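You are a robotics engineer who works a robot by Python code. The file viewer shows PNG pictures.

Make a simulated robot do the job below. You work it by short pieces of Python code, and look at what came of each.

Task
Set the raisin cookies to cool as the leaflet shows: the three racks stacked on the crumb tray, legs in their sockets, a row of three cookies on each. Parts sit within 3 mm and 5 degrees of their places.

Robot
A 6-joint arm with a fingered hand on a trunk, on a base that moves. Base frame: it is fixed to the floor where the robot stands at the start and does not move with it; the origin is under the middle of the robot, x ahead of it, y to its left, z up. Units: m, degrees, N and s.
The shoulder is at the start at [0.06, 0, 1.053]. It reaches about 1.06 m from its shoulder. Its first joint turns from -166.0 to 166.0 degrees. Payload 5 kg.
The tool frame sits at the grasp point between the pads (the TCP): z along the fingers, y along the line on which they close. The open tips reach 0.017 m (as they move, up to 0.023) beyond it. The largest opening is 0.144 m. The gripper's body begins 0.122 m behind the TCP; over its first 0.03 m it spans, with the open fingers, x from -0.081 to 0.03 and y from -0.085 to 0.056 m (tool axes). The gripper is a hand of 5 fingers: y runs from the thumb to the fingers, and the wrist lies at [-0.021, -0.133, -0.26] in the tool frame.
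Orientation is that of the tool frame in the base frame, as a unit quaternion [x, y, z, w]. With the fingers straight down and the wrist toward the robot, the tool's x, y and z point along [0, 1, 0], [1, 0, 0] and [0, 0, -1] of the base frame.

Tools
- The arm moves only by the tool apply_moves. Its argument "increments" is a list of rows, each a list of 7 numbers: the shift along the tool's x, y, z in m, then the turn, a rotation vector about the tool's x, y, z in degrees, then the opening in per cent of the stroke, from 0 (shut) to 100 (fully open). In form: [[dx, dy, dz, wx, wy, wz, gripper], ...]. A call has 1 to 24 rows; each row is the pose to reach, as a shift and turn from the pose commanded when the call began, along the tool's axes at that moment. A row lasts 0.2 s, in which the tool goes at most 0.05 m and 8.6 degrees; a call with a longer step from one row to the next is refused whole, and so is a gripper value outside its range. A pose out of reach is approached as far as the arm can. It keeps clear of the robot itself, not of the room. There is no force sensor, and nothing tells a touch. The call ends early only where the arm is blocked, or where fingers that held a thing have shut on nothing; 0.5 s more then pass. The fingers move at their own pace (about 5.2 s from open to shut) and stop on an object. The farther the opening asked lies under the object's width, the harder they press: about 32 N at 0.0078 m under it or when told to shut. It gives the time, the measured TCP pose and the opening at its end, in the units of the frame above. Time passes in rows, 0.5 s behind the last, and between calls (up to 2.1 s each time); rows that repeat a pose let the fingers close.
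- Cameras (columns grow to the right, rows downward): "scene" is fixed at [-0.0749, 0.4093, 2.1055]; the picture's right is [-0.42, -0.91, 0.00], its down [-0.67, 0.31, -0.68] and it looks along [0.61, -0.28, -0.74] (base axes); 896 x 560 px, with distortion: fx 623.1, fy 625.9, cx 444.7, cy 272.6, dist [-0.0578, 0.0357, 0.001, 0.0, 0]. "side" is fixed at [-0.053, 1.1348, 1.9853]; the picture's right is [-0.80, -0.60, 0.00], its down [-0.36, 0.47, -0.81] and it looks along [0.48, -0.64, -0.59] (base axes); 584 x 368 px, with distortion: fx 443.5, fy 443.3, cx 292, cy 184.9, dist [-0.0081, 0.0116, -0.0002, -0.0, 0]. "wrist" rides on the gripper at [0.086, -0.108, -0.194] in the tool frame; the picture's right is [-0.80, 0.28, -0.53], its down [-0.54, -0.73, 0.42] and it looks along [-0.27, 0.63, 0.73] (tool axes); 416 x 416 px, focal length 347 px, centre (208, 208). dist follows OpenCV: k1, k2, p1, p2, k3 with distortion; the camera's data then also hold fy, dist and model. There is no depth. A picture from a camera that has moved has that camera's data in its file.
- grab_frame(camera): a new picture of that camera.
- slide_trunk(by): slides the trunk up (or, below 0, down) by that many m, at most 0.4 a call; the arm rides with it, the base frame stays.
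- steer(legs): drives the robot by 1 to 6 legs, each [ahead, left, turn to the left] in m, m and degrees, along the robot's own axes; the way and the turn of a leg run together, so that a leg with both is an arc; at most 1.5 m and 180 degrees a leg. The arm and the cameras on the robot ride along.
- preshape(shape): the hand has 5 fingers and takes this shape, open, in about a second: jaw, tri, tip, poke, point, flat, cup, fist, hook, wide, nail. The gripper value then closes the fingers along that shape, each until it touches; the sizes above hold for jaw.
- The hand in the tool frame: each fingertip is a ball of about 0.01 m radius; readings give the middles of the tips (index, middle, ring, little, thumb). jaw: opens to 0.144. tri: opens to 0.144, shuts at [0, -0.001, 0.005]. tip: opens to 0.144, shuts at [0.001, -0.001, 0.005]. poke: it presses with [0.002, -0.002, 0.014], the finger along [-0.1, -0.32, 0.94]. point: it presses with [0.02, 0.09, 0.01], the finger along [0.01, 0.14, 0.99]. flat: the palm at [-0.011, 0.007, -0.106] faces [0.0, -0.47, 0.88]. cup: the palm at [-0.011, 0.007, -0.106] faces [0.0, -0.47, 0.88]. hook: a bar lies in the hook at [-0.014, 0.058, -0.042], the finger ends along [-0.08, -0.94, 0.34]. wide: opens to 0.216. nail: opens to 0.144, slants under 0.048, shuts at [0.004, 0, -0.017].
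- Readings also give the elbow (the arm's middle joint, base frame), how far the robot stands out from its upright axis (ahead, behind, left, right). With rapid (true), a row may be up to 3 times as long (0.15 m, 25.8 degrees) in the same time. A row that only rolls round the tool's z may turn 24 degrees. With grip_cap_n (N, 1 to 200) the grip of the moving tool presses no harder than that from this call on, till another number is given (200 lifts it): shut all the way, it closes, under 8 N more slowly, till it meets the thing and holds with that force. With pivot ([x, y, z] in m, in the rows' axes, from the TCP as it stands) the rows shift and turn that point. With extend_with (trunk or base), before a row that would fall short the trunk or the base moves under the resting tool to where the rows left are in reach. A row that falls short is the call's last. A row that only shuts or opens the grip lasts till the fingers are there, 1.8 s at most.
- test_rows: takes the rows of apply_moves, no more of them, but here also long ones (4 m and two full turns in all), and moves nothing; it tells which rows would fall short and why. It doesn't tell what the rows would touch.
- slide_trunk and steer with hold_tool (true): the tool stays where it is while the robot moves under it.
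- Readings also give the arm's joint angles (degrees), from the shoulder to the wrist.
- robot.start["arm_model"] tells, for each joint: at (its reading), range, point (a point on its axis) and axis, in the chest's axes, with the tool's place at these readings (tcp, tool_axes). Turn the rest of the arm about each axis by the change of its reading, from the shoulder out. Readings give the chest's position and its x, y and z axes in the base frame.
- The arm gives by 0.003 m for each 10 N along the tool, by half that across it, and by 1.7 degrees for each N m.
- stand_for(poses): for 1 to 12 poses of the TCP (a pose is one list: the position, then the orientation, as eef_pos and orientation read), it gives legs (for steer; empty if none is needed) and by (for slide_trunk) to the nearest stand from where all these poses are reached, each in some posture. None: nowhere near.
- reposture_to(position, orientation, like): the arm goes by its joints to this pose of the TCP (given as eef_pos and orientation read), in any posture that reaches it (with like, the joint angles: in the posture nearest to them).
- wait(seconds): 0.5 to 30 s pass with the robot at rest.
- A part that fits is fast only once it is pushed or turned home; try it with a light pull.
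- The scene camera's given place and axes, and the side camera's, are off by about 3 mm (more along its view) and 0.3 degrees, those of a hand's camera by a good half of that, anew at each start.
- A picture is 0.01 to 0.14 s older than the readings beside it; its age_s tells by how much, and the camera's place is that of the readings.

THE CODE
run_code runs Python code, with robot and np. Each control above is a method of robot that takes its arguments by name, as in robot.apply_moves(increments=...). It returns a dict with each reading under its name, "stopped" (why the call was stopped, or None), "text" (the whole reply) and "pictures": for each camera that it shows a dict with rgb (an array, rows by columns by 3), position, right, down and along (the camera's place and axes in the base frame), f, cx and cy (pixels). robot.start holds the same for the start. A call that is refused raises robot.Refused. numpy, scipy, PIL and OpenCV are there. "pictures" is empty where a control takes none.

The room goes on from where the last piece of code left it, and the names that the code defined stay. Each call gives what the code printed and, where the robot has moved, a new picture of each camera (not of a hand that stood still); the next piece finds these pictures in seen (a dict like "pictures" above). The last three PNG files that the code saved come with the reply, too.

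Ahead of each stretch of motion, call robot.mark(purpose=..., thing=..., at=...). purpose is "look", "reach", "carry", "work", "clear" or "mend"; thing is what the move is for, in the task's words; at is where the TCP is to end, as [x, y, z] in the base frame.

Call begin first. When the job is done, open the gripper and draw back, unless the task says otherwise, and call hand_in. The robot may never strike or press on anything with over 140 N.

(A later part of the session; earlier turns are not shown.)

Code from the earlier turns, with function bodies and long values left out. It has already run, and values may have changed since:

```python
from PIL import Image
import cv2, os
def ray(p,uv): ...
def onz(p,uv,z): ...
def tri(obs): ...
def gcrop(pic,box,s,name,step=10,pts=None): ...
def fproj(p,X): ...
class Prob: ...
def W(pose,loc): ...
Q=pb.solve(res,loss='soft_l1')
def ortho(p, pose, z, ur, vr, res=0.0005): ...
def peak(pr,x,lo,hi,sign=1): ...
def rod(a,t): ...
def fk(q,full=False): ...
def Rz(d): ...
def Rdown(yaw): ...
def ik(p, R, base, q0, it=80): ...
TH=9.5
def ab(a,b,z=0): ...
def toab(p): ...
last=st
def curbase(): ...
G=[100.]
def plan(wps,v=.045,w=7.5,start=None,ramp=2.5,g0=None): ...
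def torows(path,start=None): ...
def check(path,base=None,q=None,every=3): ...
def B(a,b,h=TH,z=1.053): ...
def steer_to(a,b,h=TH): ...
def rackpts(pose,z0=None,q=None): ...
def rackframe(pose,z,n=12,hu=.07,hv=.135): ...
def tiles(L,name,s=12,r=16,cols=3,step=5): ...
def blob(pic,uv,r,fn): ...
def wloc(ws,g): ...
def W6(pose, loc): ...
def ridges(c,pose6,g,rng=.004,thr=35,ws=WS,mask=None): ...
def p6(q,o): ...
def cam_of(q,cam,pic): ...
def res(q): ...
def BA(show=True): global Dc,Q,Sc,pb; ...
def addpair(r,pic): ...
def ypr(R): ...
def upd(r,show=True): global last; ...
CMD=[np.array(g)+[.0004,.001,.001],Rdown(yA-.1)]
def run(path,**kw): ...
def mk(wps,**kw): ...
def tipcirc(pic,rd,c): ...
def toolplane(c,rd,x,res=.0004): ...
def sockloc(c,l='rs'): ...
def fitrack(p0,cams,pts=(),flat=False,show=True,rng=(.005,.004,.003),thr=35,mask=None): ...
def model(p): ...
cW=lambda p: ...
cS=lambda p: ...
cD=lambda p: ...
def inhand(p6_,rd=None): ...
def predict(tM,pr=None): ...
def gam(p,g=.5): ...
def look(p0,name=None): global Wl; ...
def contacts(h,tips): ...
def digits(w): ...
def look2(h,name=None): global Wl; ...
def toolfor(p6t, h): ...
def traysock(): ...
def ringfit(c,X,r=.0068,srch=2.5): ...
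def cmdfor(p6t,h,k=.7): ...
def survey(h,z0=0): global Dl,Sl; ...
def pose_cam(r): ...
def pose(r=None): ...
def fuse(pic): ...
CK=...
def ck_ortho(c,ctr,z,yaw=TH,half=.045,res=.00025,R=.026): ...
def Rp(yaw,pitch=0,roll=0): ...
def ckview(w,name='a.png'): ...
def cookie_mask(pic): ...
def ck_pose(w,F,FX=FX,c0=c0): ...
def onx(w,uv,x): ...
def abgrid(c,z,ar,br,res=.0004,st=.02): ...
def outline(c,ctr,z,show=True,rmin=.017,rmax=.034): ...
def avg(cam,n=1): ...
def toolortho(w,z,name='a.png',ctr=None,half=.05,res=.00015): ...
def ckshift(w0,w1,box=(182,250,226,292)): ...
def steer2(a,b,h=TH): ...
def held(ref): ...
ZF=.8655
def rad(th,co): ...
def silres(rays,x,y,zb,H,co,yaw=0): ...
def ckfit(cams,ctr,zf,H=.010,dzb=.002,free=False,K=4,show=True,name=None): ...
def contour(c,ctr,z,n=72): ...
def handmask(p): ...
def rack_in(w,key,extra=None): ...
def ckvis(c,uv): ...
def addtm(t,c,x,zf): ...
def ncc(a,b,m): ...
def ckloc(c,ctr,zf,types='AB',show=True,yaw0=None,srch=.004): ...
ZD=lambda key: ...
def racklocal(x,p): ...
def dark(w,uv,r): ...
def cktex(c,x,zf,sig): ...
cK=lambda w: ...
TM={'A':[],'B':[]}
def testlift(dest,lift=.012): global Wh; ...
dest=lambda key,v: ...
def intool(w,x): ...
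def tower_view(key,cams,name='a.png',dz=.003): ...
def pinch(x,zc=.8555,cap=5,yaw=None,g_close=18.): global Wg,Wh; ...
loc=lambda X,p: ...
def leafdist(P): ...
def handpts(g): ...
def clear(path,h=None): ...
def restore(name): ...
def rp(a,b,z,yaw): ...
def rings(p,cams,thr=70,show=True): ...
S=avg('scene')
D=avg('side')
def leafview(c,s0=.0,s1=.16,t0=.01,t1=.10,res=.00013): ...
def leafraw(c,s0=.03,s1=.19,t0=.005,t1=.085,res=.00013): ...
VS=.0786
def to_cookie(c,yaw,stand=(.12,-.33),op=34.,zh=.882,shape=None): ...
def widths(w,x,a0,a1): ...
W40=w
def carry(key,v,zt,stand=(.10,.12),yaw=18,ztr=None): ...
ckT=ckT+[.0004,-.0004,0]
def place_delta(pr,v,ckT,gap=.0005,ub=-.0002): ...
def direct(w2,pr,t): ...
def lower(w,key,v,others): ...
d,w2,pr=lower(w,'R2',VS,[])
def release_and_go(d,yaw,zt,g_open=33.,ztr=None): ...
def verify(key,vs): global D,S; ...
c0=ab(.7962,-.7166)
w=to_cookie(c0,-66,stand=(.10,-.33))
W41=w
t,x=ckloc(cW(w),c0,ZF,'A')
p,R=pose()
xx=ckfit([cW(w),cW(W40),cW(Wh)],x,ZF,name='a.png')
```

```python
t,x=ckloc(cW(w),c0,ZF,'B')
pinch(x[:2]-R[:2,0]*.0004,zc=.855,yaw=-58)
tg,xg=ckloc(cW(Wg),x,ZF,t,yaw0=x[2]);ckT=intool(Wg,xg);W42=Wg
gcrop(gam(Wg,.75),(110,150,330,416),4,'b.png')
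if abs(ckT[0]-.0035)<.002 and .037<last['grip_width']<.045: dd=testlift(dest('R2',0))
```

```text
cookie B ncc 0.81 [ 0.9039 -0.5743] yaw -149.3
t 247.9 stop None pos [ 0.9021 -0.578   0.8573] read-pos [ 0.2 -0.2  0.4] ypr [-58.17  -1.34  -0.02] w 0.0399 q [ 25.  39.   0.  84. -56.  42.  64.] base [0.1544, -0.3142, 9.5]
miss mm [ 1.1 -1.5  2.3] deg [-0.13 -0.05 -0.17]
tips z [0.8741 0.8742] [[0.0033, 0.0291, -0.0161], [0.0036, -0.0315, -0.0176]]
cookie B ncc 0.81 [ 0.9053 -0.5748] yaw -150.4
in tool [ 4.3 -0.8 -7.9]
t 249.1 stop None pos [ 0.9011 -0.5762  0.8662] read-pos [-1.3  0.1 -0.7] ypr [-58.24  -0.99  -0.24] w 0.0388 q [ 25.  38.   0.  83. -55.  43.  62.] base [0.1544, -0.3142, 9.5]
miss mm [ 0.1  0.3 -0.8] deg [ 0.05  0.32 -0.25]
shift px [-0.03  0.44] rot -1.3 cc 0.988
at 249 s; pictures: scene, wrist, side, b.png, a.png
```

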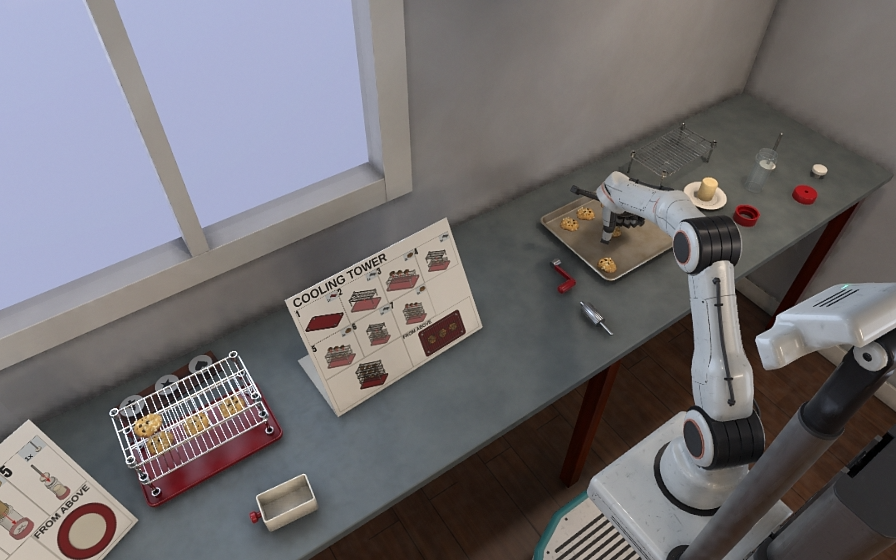

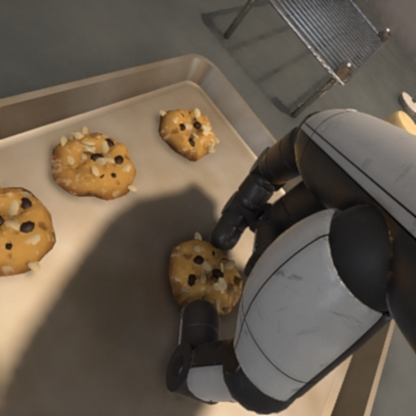

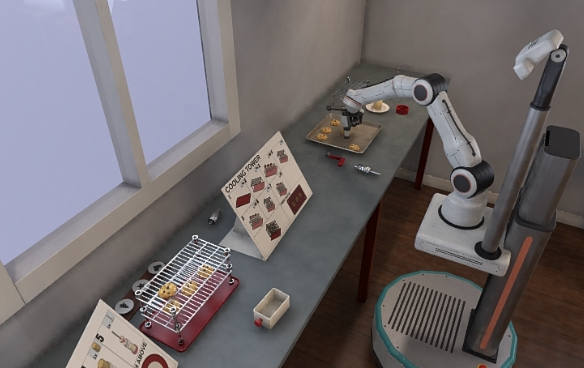

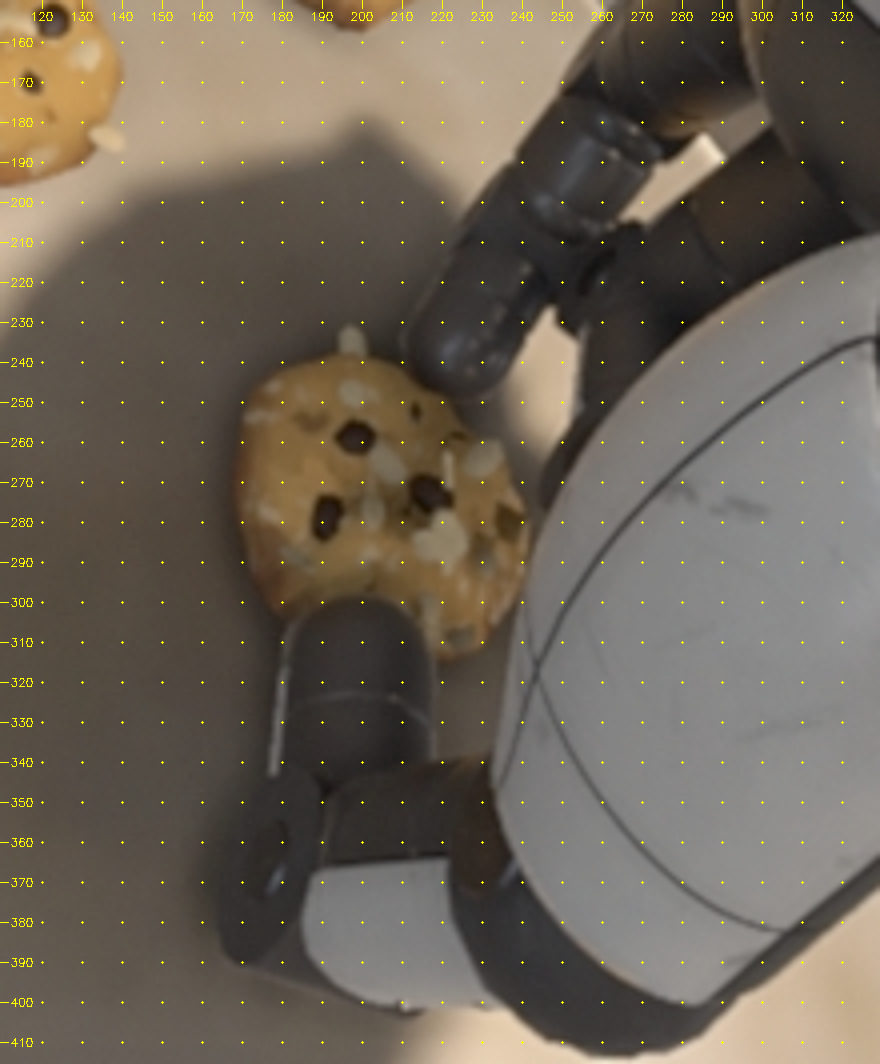

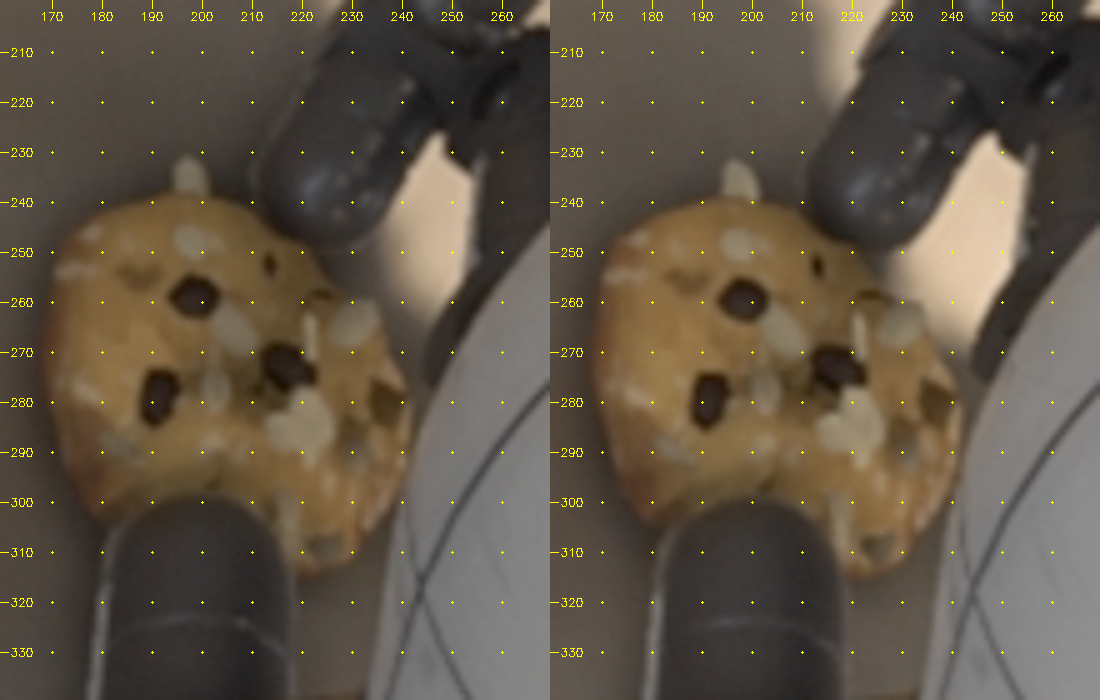

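```python
W43=Wh
ckT=np.array([.0043,-.0008,-.0075])
w=carry('R2',0,1.045,yaw=8)
d,w2,pr=lower(w,'R2',0,[VS]);direct(w2,pr,t)
t_,x_=ckloc(cW(w2),W6(pr,[0,VS,0])[0],pr[3]+Q['g'][2]);print('left cookie',racklocal(x_,pr))
```

```text
0 [ 0.794 -0.717  0.881] [ 25.  37.   0.  83. -54.  44.  60.] dq 2 e 0.0
15 [ 0.642 -0.233  0.995] [-13. -11.   0. 129. -29.  31.  23.] dq 1 e 0.0
t 253.5 stop None pos [ 0.6707 -0.1239  0.9943] read-pos [0.5 0.2 0.1] ypr [ 7.78 -1.15  0.16] w 0.0386 q [-13. -11.   0. 129. -28.  31.  23.] base [0.1544, -0.3142, 9.5]
miss mm [-0.8  0.3 -0.7] deg [ 0.15  0.07 -0.22]
shift px [-0.58  0.98] rot 0.3 cc 0.841
t 256.3 stop None pos [0.596  0.3179 0.9949] read-pos [-0.5  0.1 -0. ] ypr [ 7.73 -1.12  0.12] w 0.0389 q [-13. -11.   0. 129. -28.  31.  23.] base [0.0759, 0.1303, 9.7]
shift px [-0.89  0.4 ] rot 0.0 cc 0.819
0 [0.642 0.227 0.999] [-15. -11.   0. 128. -30.  33.  25.] dq 2 e 0.0
11 [0.822 0.477 1.017] [-33.  31.   0.  73. -43.  55.  35.] dq 2 e 0.0
t 259.7 stop None pos [0.7309 0.6075 1.0169] read-pos [ 0.3 -0.8  0.1] ypr [ 7.76 -1.13  0.11] w 0.0392 q [-33.  31.   0.  73. -43.  55.  35.] base [0.0759, 0.1303, 9.7]
miss mm [-1.   1.3  0.1] deg [ 0.1   0.08 -0.24]
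shift px [-0.44  0.37] rot 0.6 cc 0.876
ring fl 157 [0.1 0.3]
pose [0.7298 0.6101 0.9423] deg [9.08 0.01 0.01] n [48] med 0.09 pts [-0.1 -0.1] sd [0.0002 0.0001 0.0007 0.0002 0.001  0.001 ]
delta mm [  0.3  -1.6 -15. ] miss [-1.   1.3  0.1]
t 260.8 stop None pos [0.7314 0.6051 1.0023] read-pos [-0.  -0.3 -0.1] ypr [ 7.74 -1.09  0.12] w 0.0392 q [-33.  31.   0.  75. -44.  53.  37.] base [0.0759, 0.1303, 9.7]
miss mm [-0.4  0.1  0.6] deg [ 0.1   0.12 -0.25]
shift px [-0.67  0.41] rot -0.2 cc 0.876
ring fl 153 [1.3 1.5]
pose [0.7303 0.6097 0.9414] deg [9.05 0.01 0.02] n [48] med 0.19 pts [-4.6 -1.7] sd [0.0002 0.0001 0.0008 0.0002 0.001  0.0011]
delta mm [ 0.2  0.5 -1.2] miss [-0.4  0.1  0.6]
cookie B ncc 0.9 [0.7298 0.6091] yaw -83.4
direct [-0.6 -0.5]
cookie B ncc 0.88 [0.7191 0.6876] yaw -75.3
left cookie [ 1.2 78.7]
at 261 s; pictures: scene, wrist, side
```

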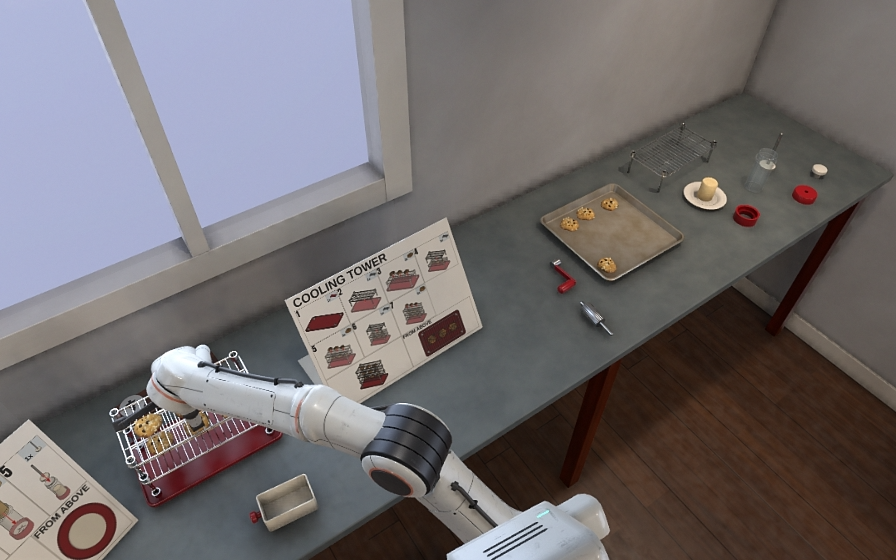

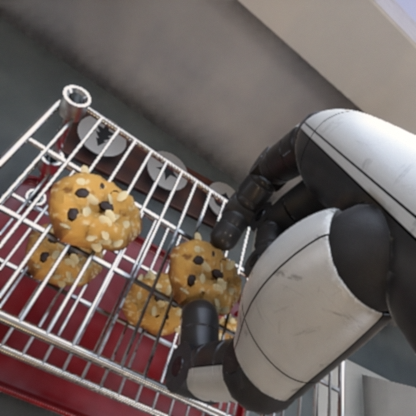

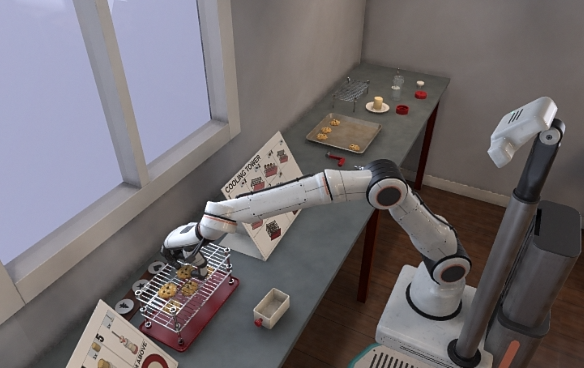

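```python
release_and_go(d*[0,1,.9],-36,1.045)
verify('R2',[VS,0])
def sheetview(c,z,ar=(.83,.98),br=(-.90,-.54),res=.0003):
    a=np.arange(ar[1],ar[0],-res);b=np.arange(br[1],br[0],-res);Bg,Ag=np.meshgrid(b,a);X=np.c_[Ag.ravel(),Bg.ravel(),np.full(Ag.size,z)]@Rz(TH).T
    uv=fproj(c,X).astype(np.float32).reshape(Ag.shape+(2,));im=cv2.remap(gam(c,.75),uv[...,0],uv[...,1],cv2.INTER_CUBIC)
    for aa in np.arange(np.ceil(ar[0]*100)/100,ar[1],.01):
        y=int(round((ar[1]-aa)/res));cv2.putText(im,'%.2f'%aa,(0,y+4),0,.38,(255,255,0))
        for bb in np.arange(np.ceil(br[0]*100)/100,br[1],.01): cv2.circle(im,(int(round((br[1]-bb)/res)),y),1,(255,255,0),-1)
    for bb in np.arange(np.ceil(br[0]*50)/50,br[1],.02): cv2.putText(im,'%.2f'%bb,(int(round((br[1]-bb)/res))-18,12),0,.38,(255,255,0))
    return im
Image.fromarray(np.vstack([sheetview(cW(W40),.884),sheetview(cW(W41),.884)])).save('b.png')
Image.fromarray(np.vstack([sheetview(cS(S),.884),sheetview(cW(W41),.8675)])).save('c.png')
for k in (1,2,3):
    for ww in (W40,W41,W42):
        u=fproj(cW(ww),ab(*CK[k],.87))[0]
        if u.min()>10 and not(ww is W40 and k==3):
            t_,x_=ckloc(cW(ww),ab(*CK[k]),ZF);print('   ',k,toab([*x_[:2],0])[:2])
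```

```text
0 [0.822 0.476 1.015] [-33.  31.   0.  73. -43.  54.  35.] dq 2 e 0.0
11 [0.636 0.178 1.005] [-14. -13.   0. 128. -46.  42.  46.] dq 1 e 0.0
t 265.6 stop None pos [0.5989 0.2802 1.0061] read-pos [0.2 0.  0.4] ypr [-9.5  -1.49 -0.07] w 0.0491 q [-14. -13.   0. 128. -46.  42.  46.] base [0.0759, 0.1303, 9.7]
miss mm [ 1.1 -0.1  1.1] deg [-0.11 -0.27  0.1 ]
cookie B ncc 0.87 [0.7202 0.6885] yaw -74.9
0.0786 [ 1.5 78.7]
cookie B ncc 0.89 [0.7322 0.6104] yaw -82.2
0 [ 0.9 -0.4]
cookie A ncc 0.77 [ 0.9823 -0.4843] yaw -115.3
    1 [ 0.8889 -0.6398]
cookie A ncc 0.74 [ 1.0013 -0.5526] yaw -99.2
    2 [ 0.8964 -0.7103]
cookie A ncc 0.8 [ 1.0012 -0.5521] yaw -99.9
    2 [ 0.8964 -0.7097]
cookie A ncc 0.8 [ 1.0014 -0.5522] yaw -100.4
    2 [ 0.8966 -0.7099]
cookie A ncc 0.74 [ 1.0082 -0.6438] yaw 92.3
    3 [ 0.8881 -0.8014]
cookie A ncc 0.74 [ 1.0082 -0.6437] yaw 92.5
    3 [ 0.8881 -0.8013]
at 266 s; pictures: scene, wrist, side, a.png, b.png, c.png
```

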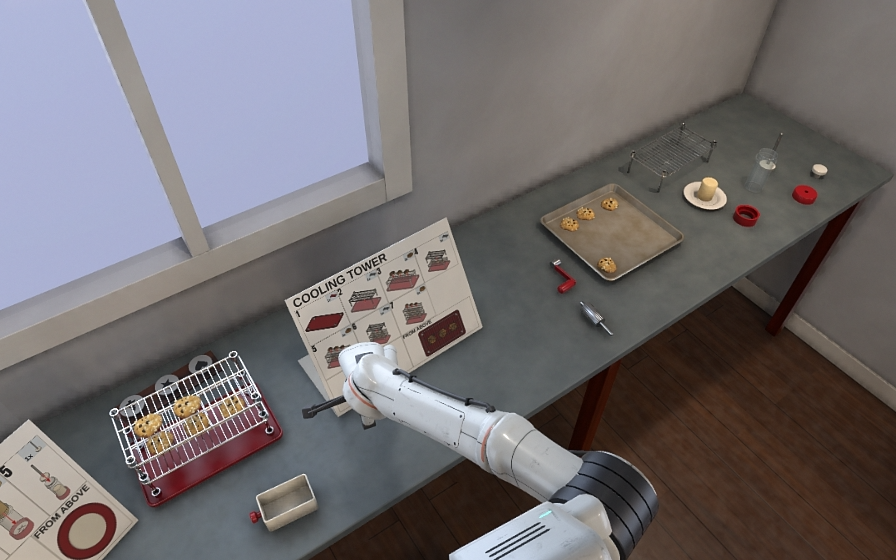

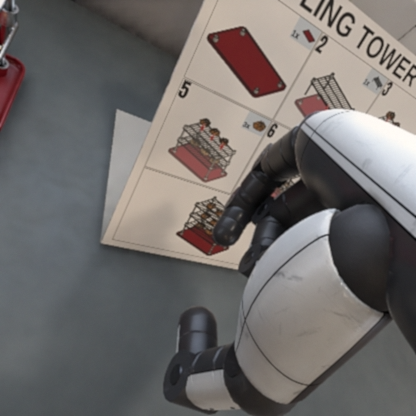

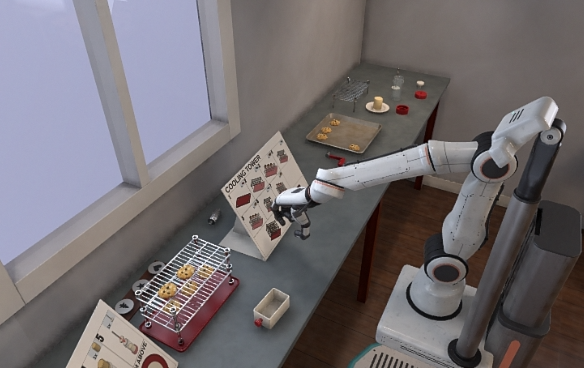

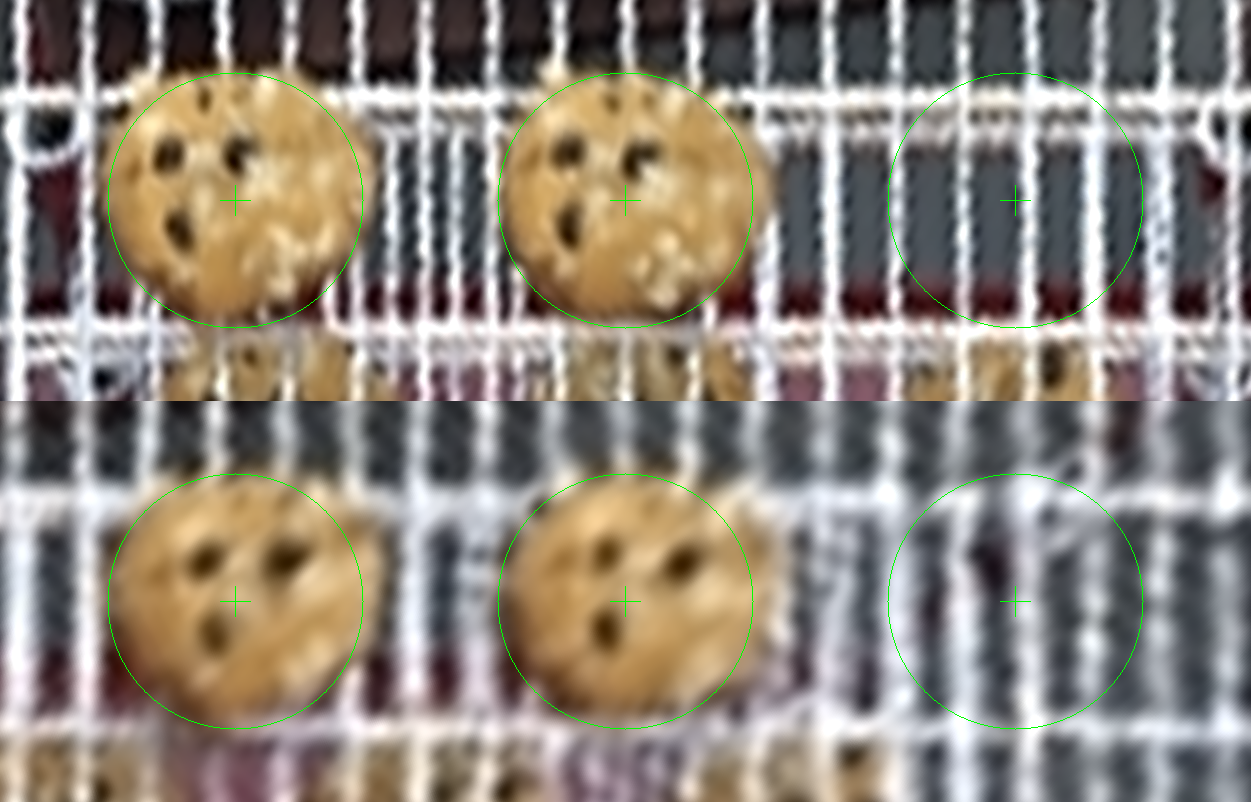

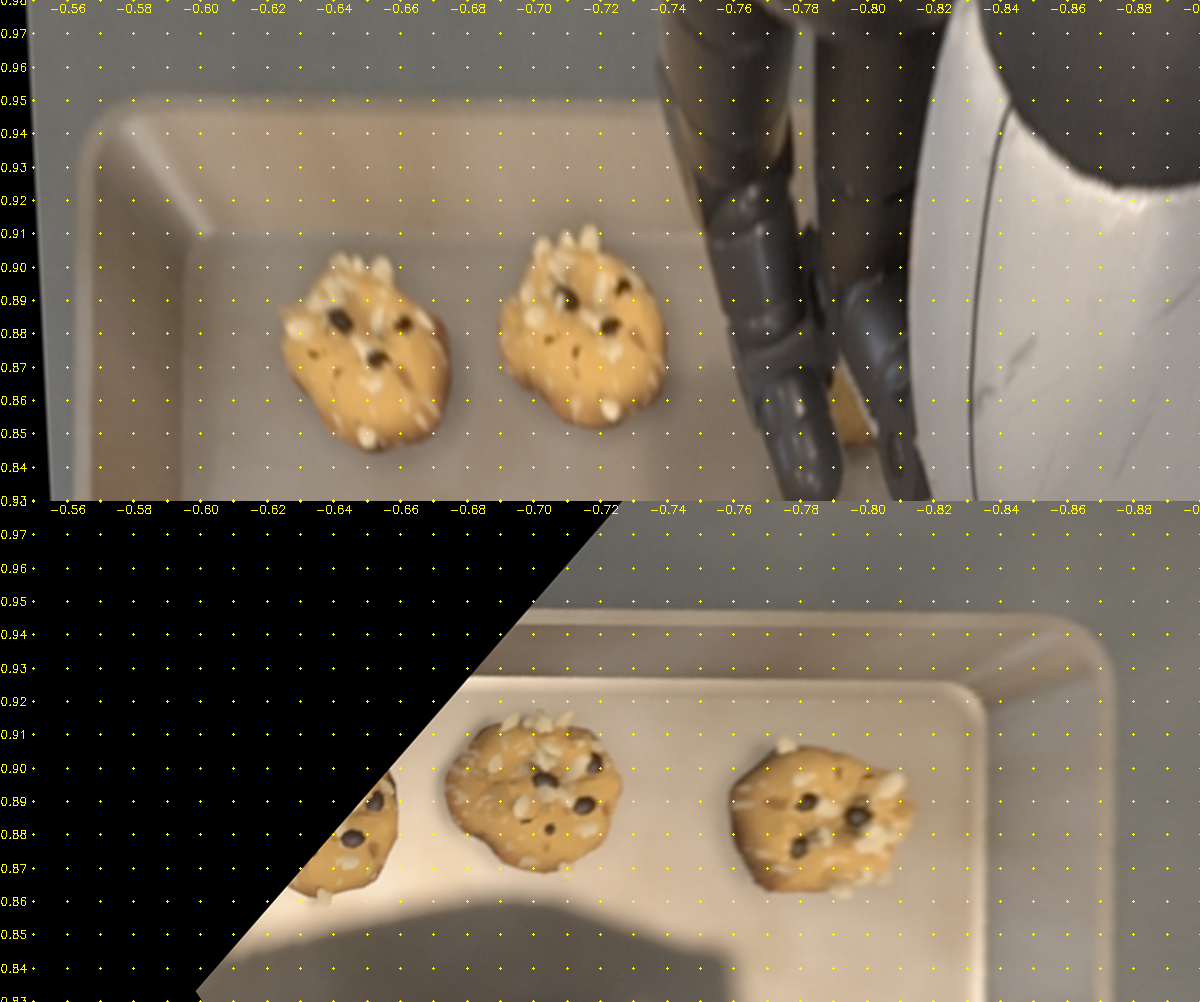

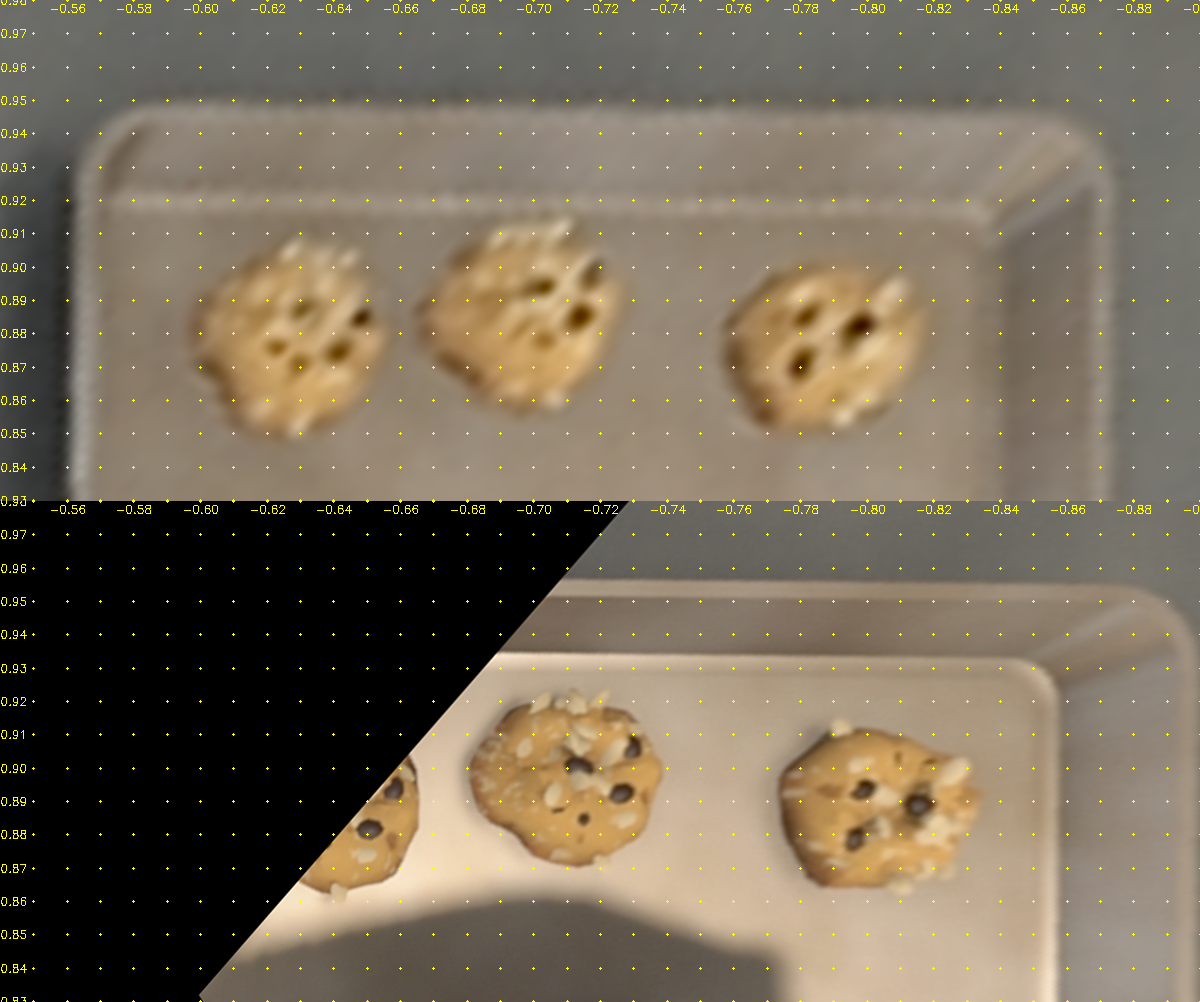

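```python
c0=ab(.8887,-.6395)
w=to_cookie(c0,-38,stand=(.10,-.33));W44=w
ckloc(cW(w),c0,ZF,'B');t,x=ckloc(cW(w),c0,ZF,'A')
p,R=pose();print('off',(x[:2]-(p+R[:,0]*.0028)[:2])*1e3)
gcrop(gam(w,.75),(110,120,330,416),4,'b.png');
```

```text
t 268.4 stop None pos [ 0.6722 -0.1592  1.0051] read-pos [-0.2 -0.5  0.5] ypr [-9.33 -1.6  -0.02] w 0.0491 q [-14. -13.   0. 128. -46.  42.  46.] base [0.1524, -0.3139, 9.9]
0 [ 0.646 -0.282  1.005] [-12. -11.   0. 128. -46.  40.  46.] dq 2 e 0.0
12 [ 0.886 -0.642  0.882] [ 20.  43.   0.  73. -41.  38.  40.] dq 2 e 0.0
t 272.1 stop None pos [ 0.98   -0.4841  0.88  ] read-pos [-0.6  0.  -0.6] ypr [-37.74  -1.21   0.08] w 0.0491 q [ 20.  43.   0.  74. -41.  38.  40.] base [0.1524, -0.3139, 9.9]
miss mm [ 0.1  2.6 -2. ] deg [ 0.06 -0.06  0.26]
[[0.0019, 0.0333, -0.0153], [0.002, -0.0348, -0.0177]]
cookie B ncc 0.76 [ 0.9831 -0.4831] yaw 60.8
cookie A ncc 0.78 [ 0.9829 -0.4828] yaw -116.7
off [ 1.1778 -0.9203]
at 272 s; pictures: scene, wrist, side, b.png
```

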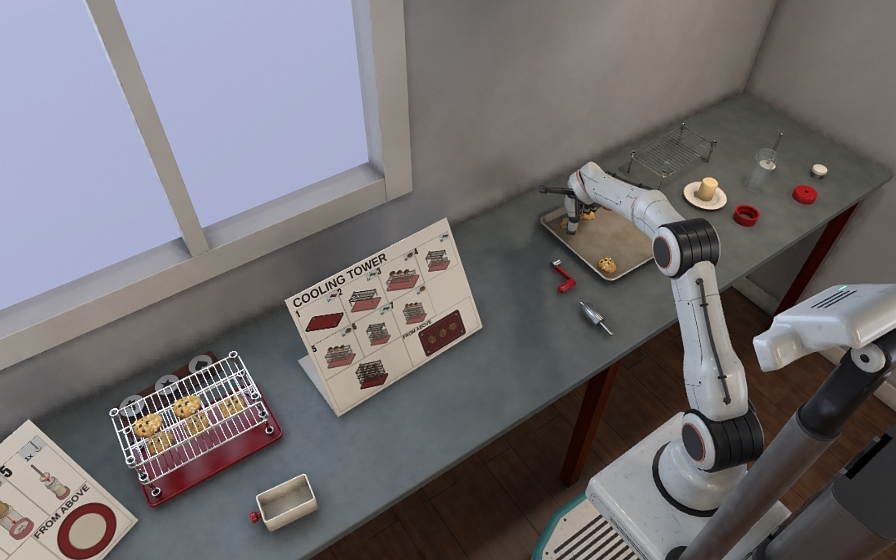

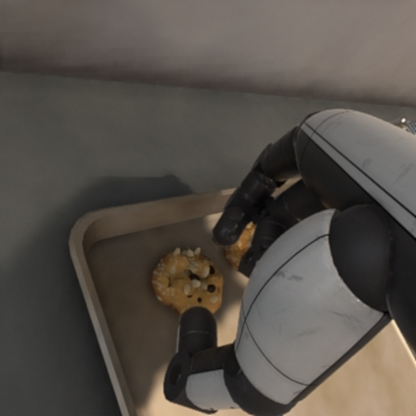

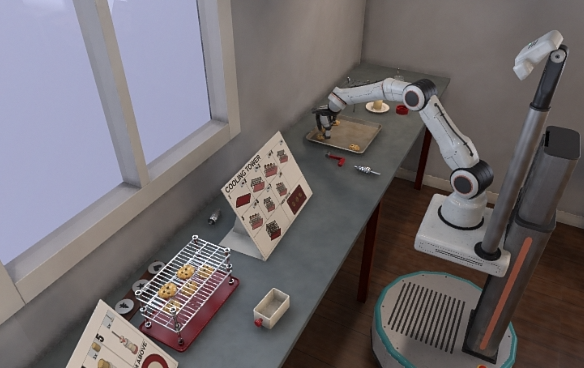

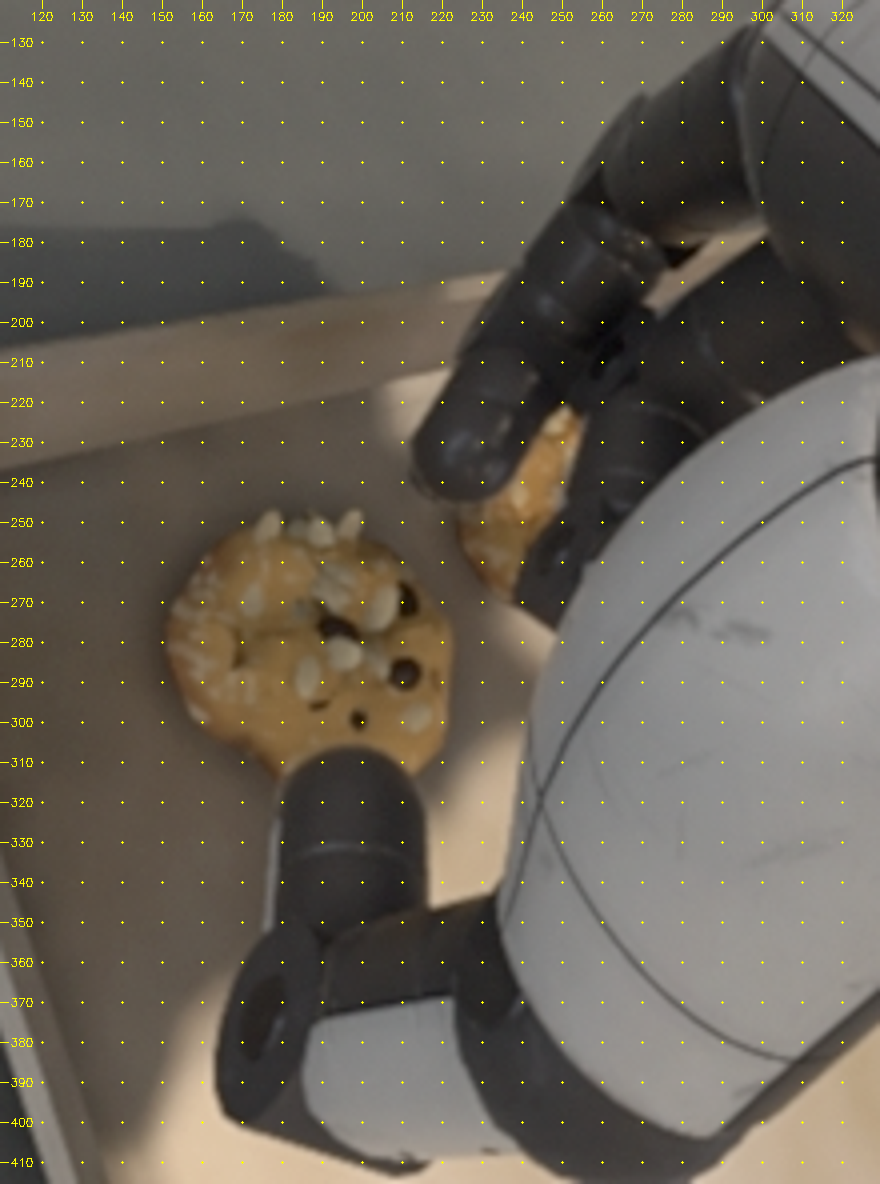

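```python
pinch(x[:2]+[-.0005,.001],zc=.8555)
tg,xg=ckloc(cW(Wg),x,ZF,t,yaw0=x[2]);ckT=intool(Wg,xg);W45=Wg
gcrop(gam(Wg,.75),(110,150,330,416),4,'b.png')
if abs(ckT[0]-.003)<.002 and .037<last['grip_width']<.045 and ckT[2]<-.0063: dd=testlift(dest('R2',-VS))
```

```text
t 274.9 stop None pos [ 0.9816 -0.4849  0.8579] read-pos [-0.1  0.1  0.1] ypr [-37.83  -1.5    0.18] w 0.0417 q [ 20.  44.   0.  75. -43.  35.  44.] base [0.1524, -0.3139, 9.9]
miss mm [1.6 1.1 2.4] deg [-0.04 -0.34  0.18]
tips z [0.8749 0.875 ] [[0.0022, 0.0313, -0.0161], [0.0019, -0.0321, -0.0179]]
cookie A ncc 0.76 [ 0.9816 -0.4824] yaw -116.5
in tool [ 2.  -1.3 -7.3]
t 276.0 stop None pos [ 0.9793 -0.4836  0.8673] read-pos [-0.1  0.2  0.7] ypr [-37.82  -1.17   0.13] w 0.0408 q [ 20.  44.   0.  74. -42.  36.  42.] base [0.1524, -0.314, 9.9]
miss mm [-0.7  2.4 -0.2] deg [ 0.13 -0.06  0.19]
shift px [ 0.04 -0.17] rot 0.1 cc 0.974
at 276 s; pictures: scene, wrist, side, b.png, a.png
```

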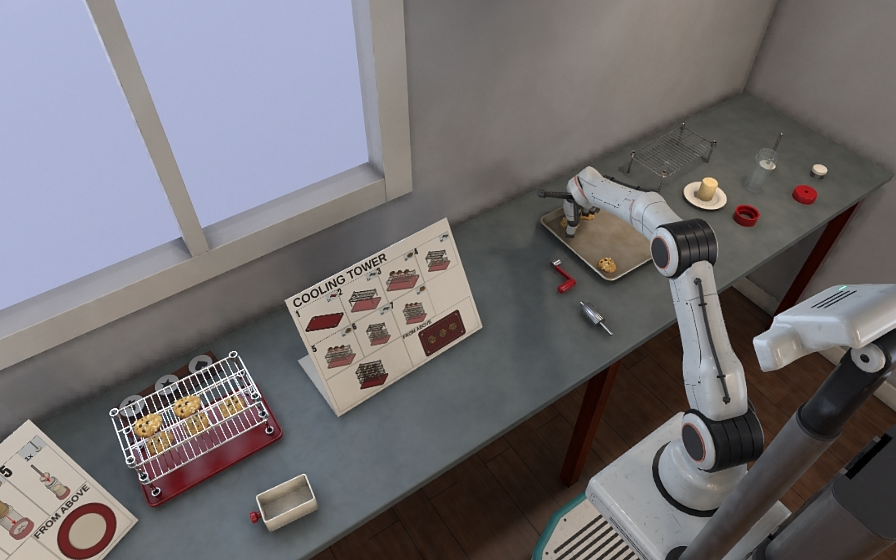

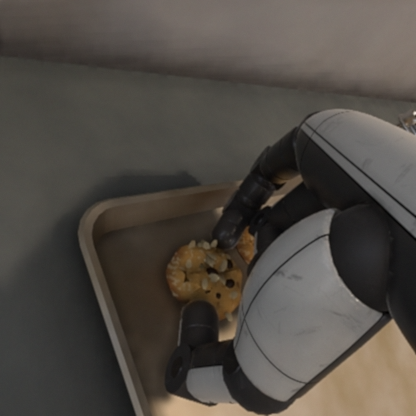

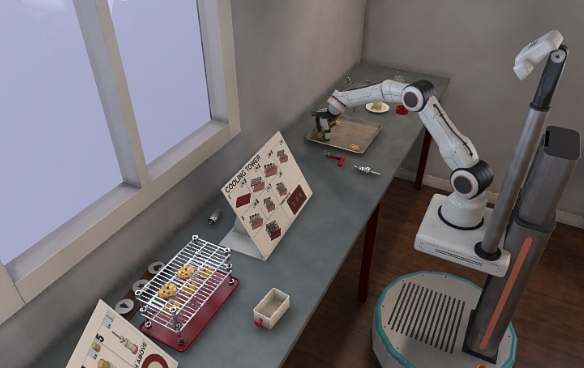

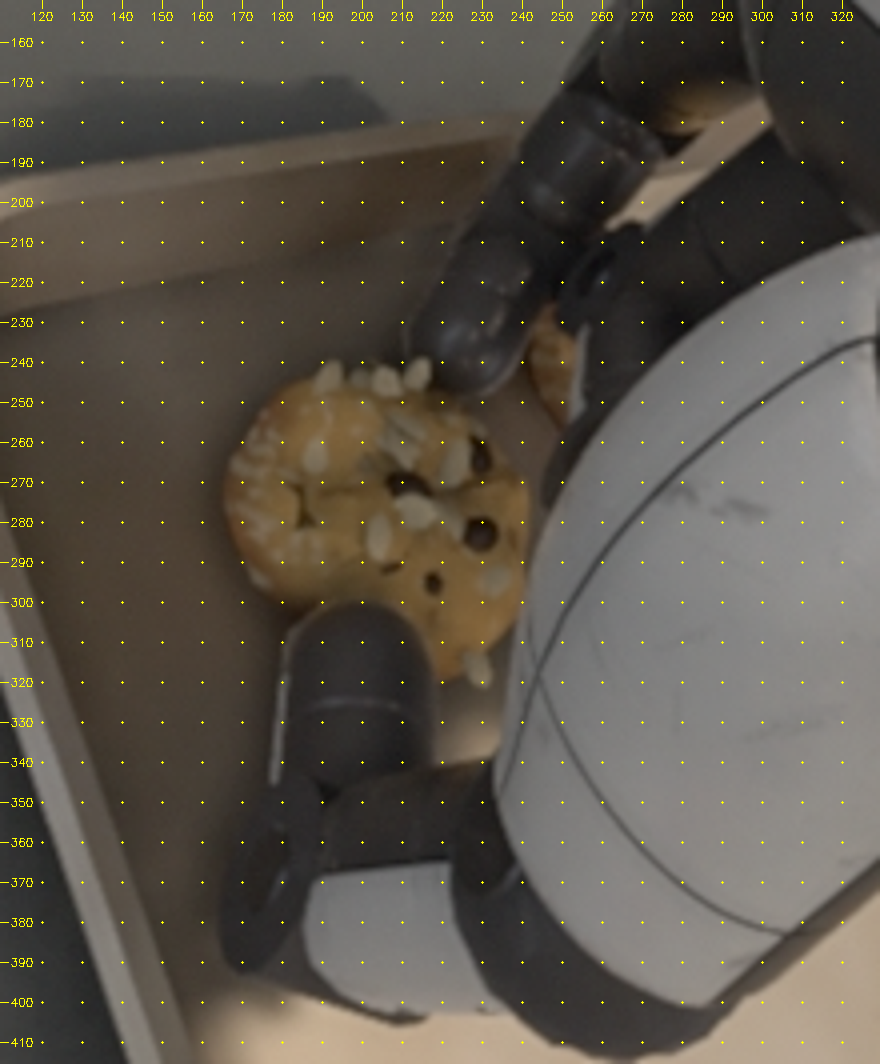

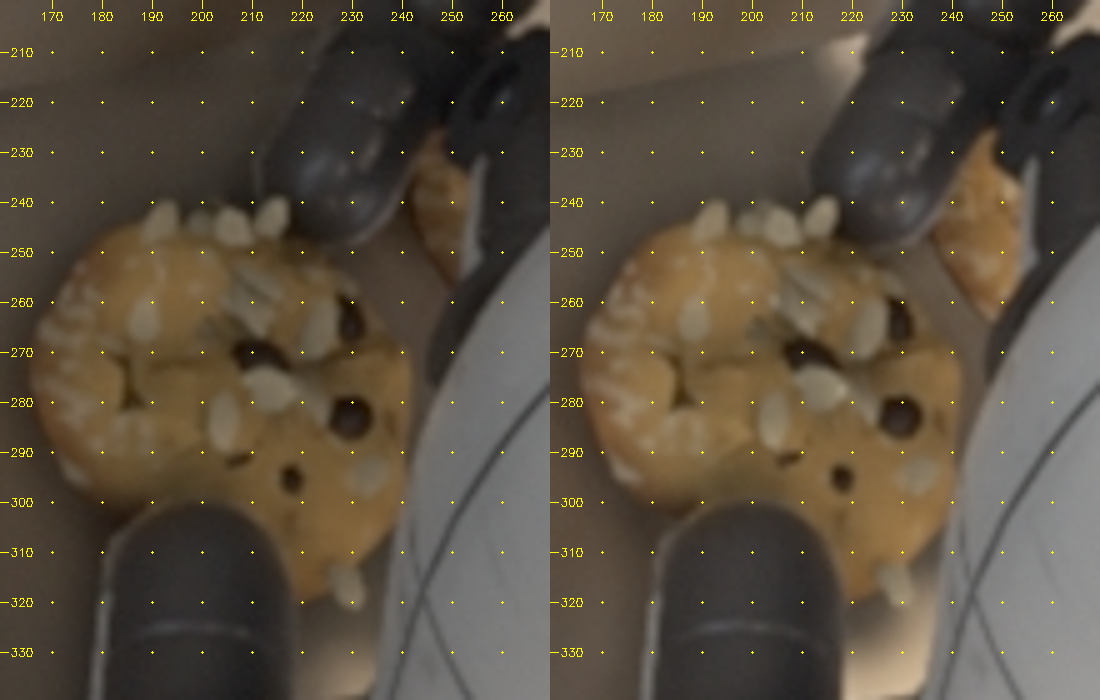

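```python
w=carry('R2',-VS,1.045,yaw=10)
d,w2,pr=lower(w,'R2',-VS,[VS,0]);direct(w2,pr,t)
t_,x_=ckloc(cW(w2),W6(pr,[0,0,0])[0],pr[3]+Q['g'][2]);print('middle cookie',racklocal(x_,pr))
```

```text
0 [ 0.886 -0.641  0.881] [ 20.  43.   0.  73. -41.  38.  40.] dq 2 e 0.0
14 [ 0.641 -0.23   0.995] [-13. -11.   0. 129. -25.  30.  18.] dq 1 e 0.0
t 280.2 stop None pos [ 0.6698 -0.1191  0.9948] read-pos [ 0.3 -0.2  0.1] ypr [10.06 -0.94  0.33] w 0.0404 q [-12. -11.   0. 129. -24.  30.  17.] base [0.1524, -0.3139, 9.9]
miss mm [-0.6  1.6 -0.2] deg [0.28 0.31 0.06]
shift px [-0.31 -0.74] rot -0.2 cc 0.793
t 283.0 stop None pos [0.5967 0.3193 0.9944] read-pos [-0.1 -0.5 -0.1] ypr [ 9.86 -1.06  0.04] w 0.0405 q [-12. -12.   0. 129. -25.  30.  17.] base [0.0781, 0.1342, 9.3]
shift px [-1.34  0.68] rot -0.1 cc 0.757
0 [0.643 0.228 1.   ] [-14. -11.   0. 127. -26.  31.  19.] dq 2 e 0.0
9 [0.822 0.401 1.017] [-26.  24.   0.  83. -37.  47.  28.] dq 2 e 0.0
t 286.1 stop None pos [0.7446 0.531  1.018 ] read-pos [ 0.1 -0.1  0.5] ypr [ 9.94 -1.09  0.01] w 0.0405 q [-26.  24.   0.  83. -37.  47.  28.] base [0.0781, 0.1342, 9.3]
miss mm [-0.1 -0.1  1.1] deg [-0.01  0.11 -0.06]
shift px [-1.31  0.84] rot -0.7 cc 0.788
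pose [0.73   0.6099 0.9418] deg [ 9.24  0.   -0.  ] n [65] med 0.11 pts [] sd [0.0002 0.0001 0.0007 0.0002 0.001  0.001 ]
delta mm [ -0.4  -0.4 -16.3] miss [-0.1 -0.1  1.1]
t 287.2 stop None pos [0.7446 0.5302 1.0021] read-pos [ 0.9 -0.2  0. ] ypr [ 9.91 -1.08  0.03] w 0.0405 q [-26.  24.   0.  85. -37.  45.  30.] base [0.0781, 0.1342, 9.3]
miss mm [ 0.4 -0.4  1.4] deg [ 0.01  0.13 -0.09]
shift px [-1.08 -0.1 ] rot 1.0 cc 0.799
pose [0.7303 0.61   0.9412] deg [ 9.18 -0.    0.01] n [60] med 0.11 pts [] sd [0.0002 0.0001 0.0007 0.0002 0.001  0.001 ]
delta mm [-0.3  0.6 -1. ] miss [ 0.4 -0.4  1.4]
cookie A ncc 0.81 [0.7423 0.5322] yaw -69.8
direct [ -0.5 -78.7]
cookie B ncc 0.89 [0.7311 0.6097] yaw -82.9
middle cookie [ 0.8 -0.4]
at 287 s; pictures: scene, wrist, side
```

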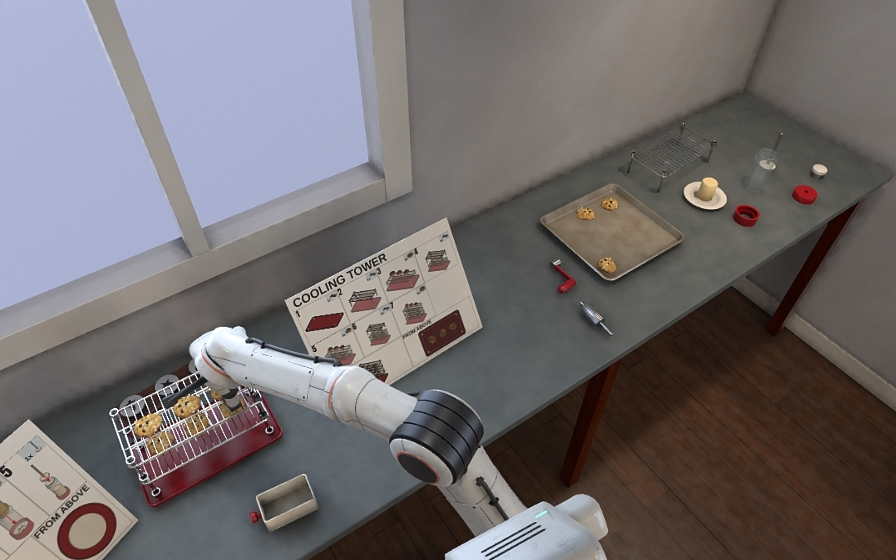

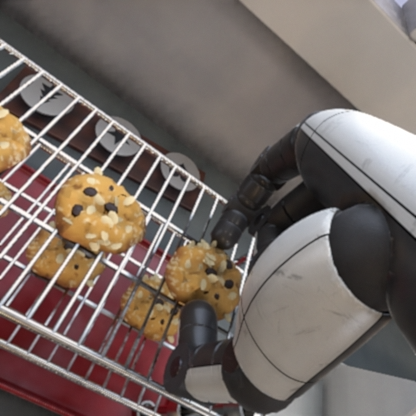

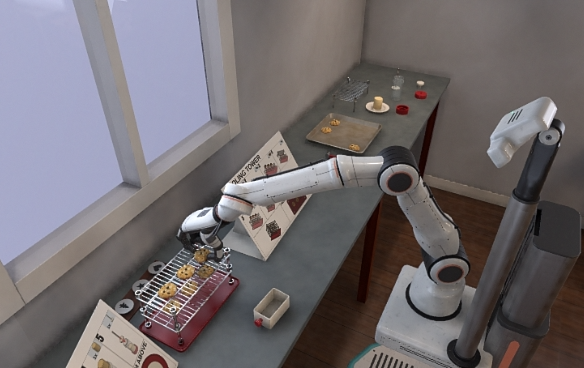

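```python
release_and_go(d*[0,.3,1],14,1.045)
verify('R2',[VS,0,-VS])
pC=p6(Q,'C')
gcrop(gam(S,.7),(600,100,840,240),5,'b.png',pts=fproj(cS(S),model(pC)))
gcrop(gam(W43,.6),(180,0,416,150),5,'c.png',pts=fproj(cW(W43),model(pC)));
```

```text
0 [0.822 0.401 1.014] [-26.  24.   0.  84. -37.  46.  29.] dq 1 e 0.0
10 [0.637 0.18  1.005] [ -6. -14.   0. 130. -13.  30.  -1.] dq 4 e 0.0
t 291.8 stop None pos [0.5981 0.2819 1.0058] read-pos [-0.1  0.   1. ] ypr [11.37 -1.24  0.06] w 0.0455 q [ -6. -14.   0. 130. -13.  30.   0.] base [0.0781, 0.1342, 9.3]
miss mm [-0.6 -0.5  0.8] deg [ 0.07 -0.02 -0.23]
cookie B ncc 0.87 [0.7202 0.6885] yaw -74.9
0.0786 [ 1.5 78.7]
cookie B ncc 0.89 [0.7322 0.6104] yaw -82.2
0 [ 0.9 -0.3]
cookie A ncc 0.8 [0.7446 0.5334] yaw -69.6
-0.0786 [  0.7 -78.3]
at 292 s; pictures: scene, wrist, side, a.png, b.png, c.png
```

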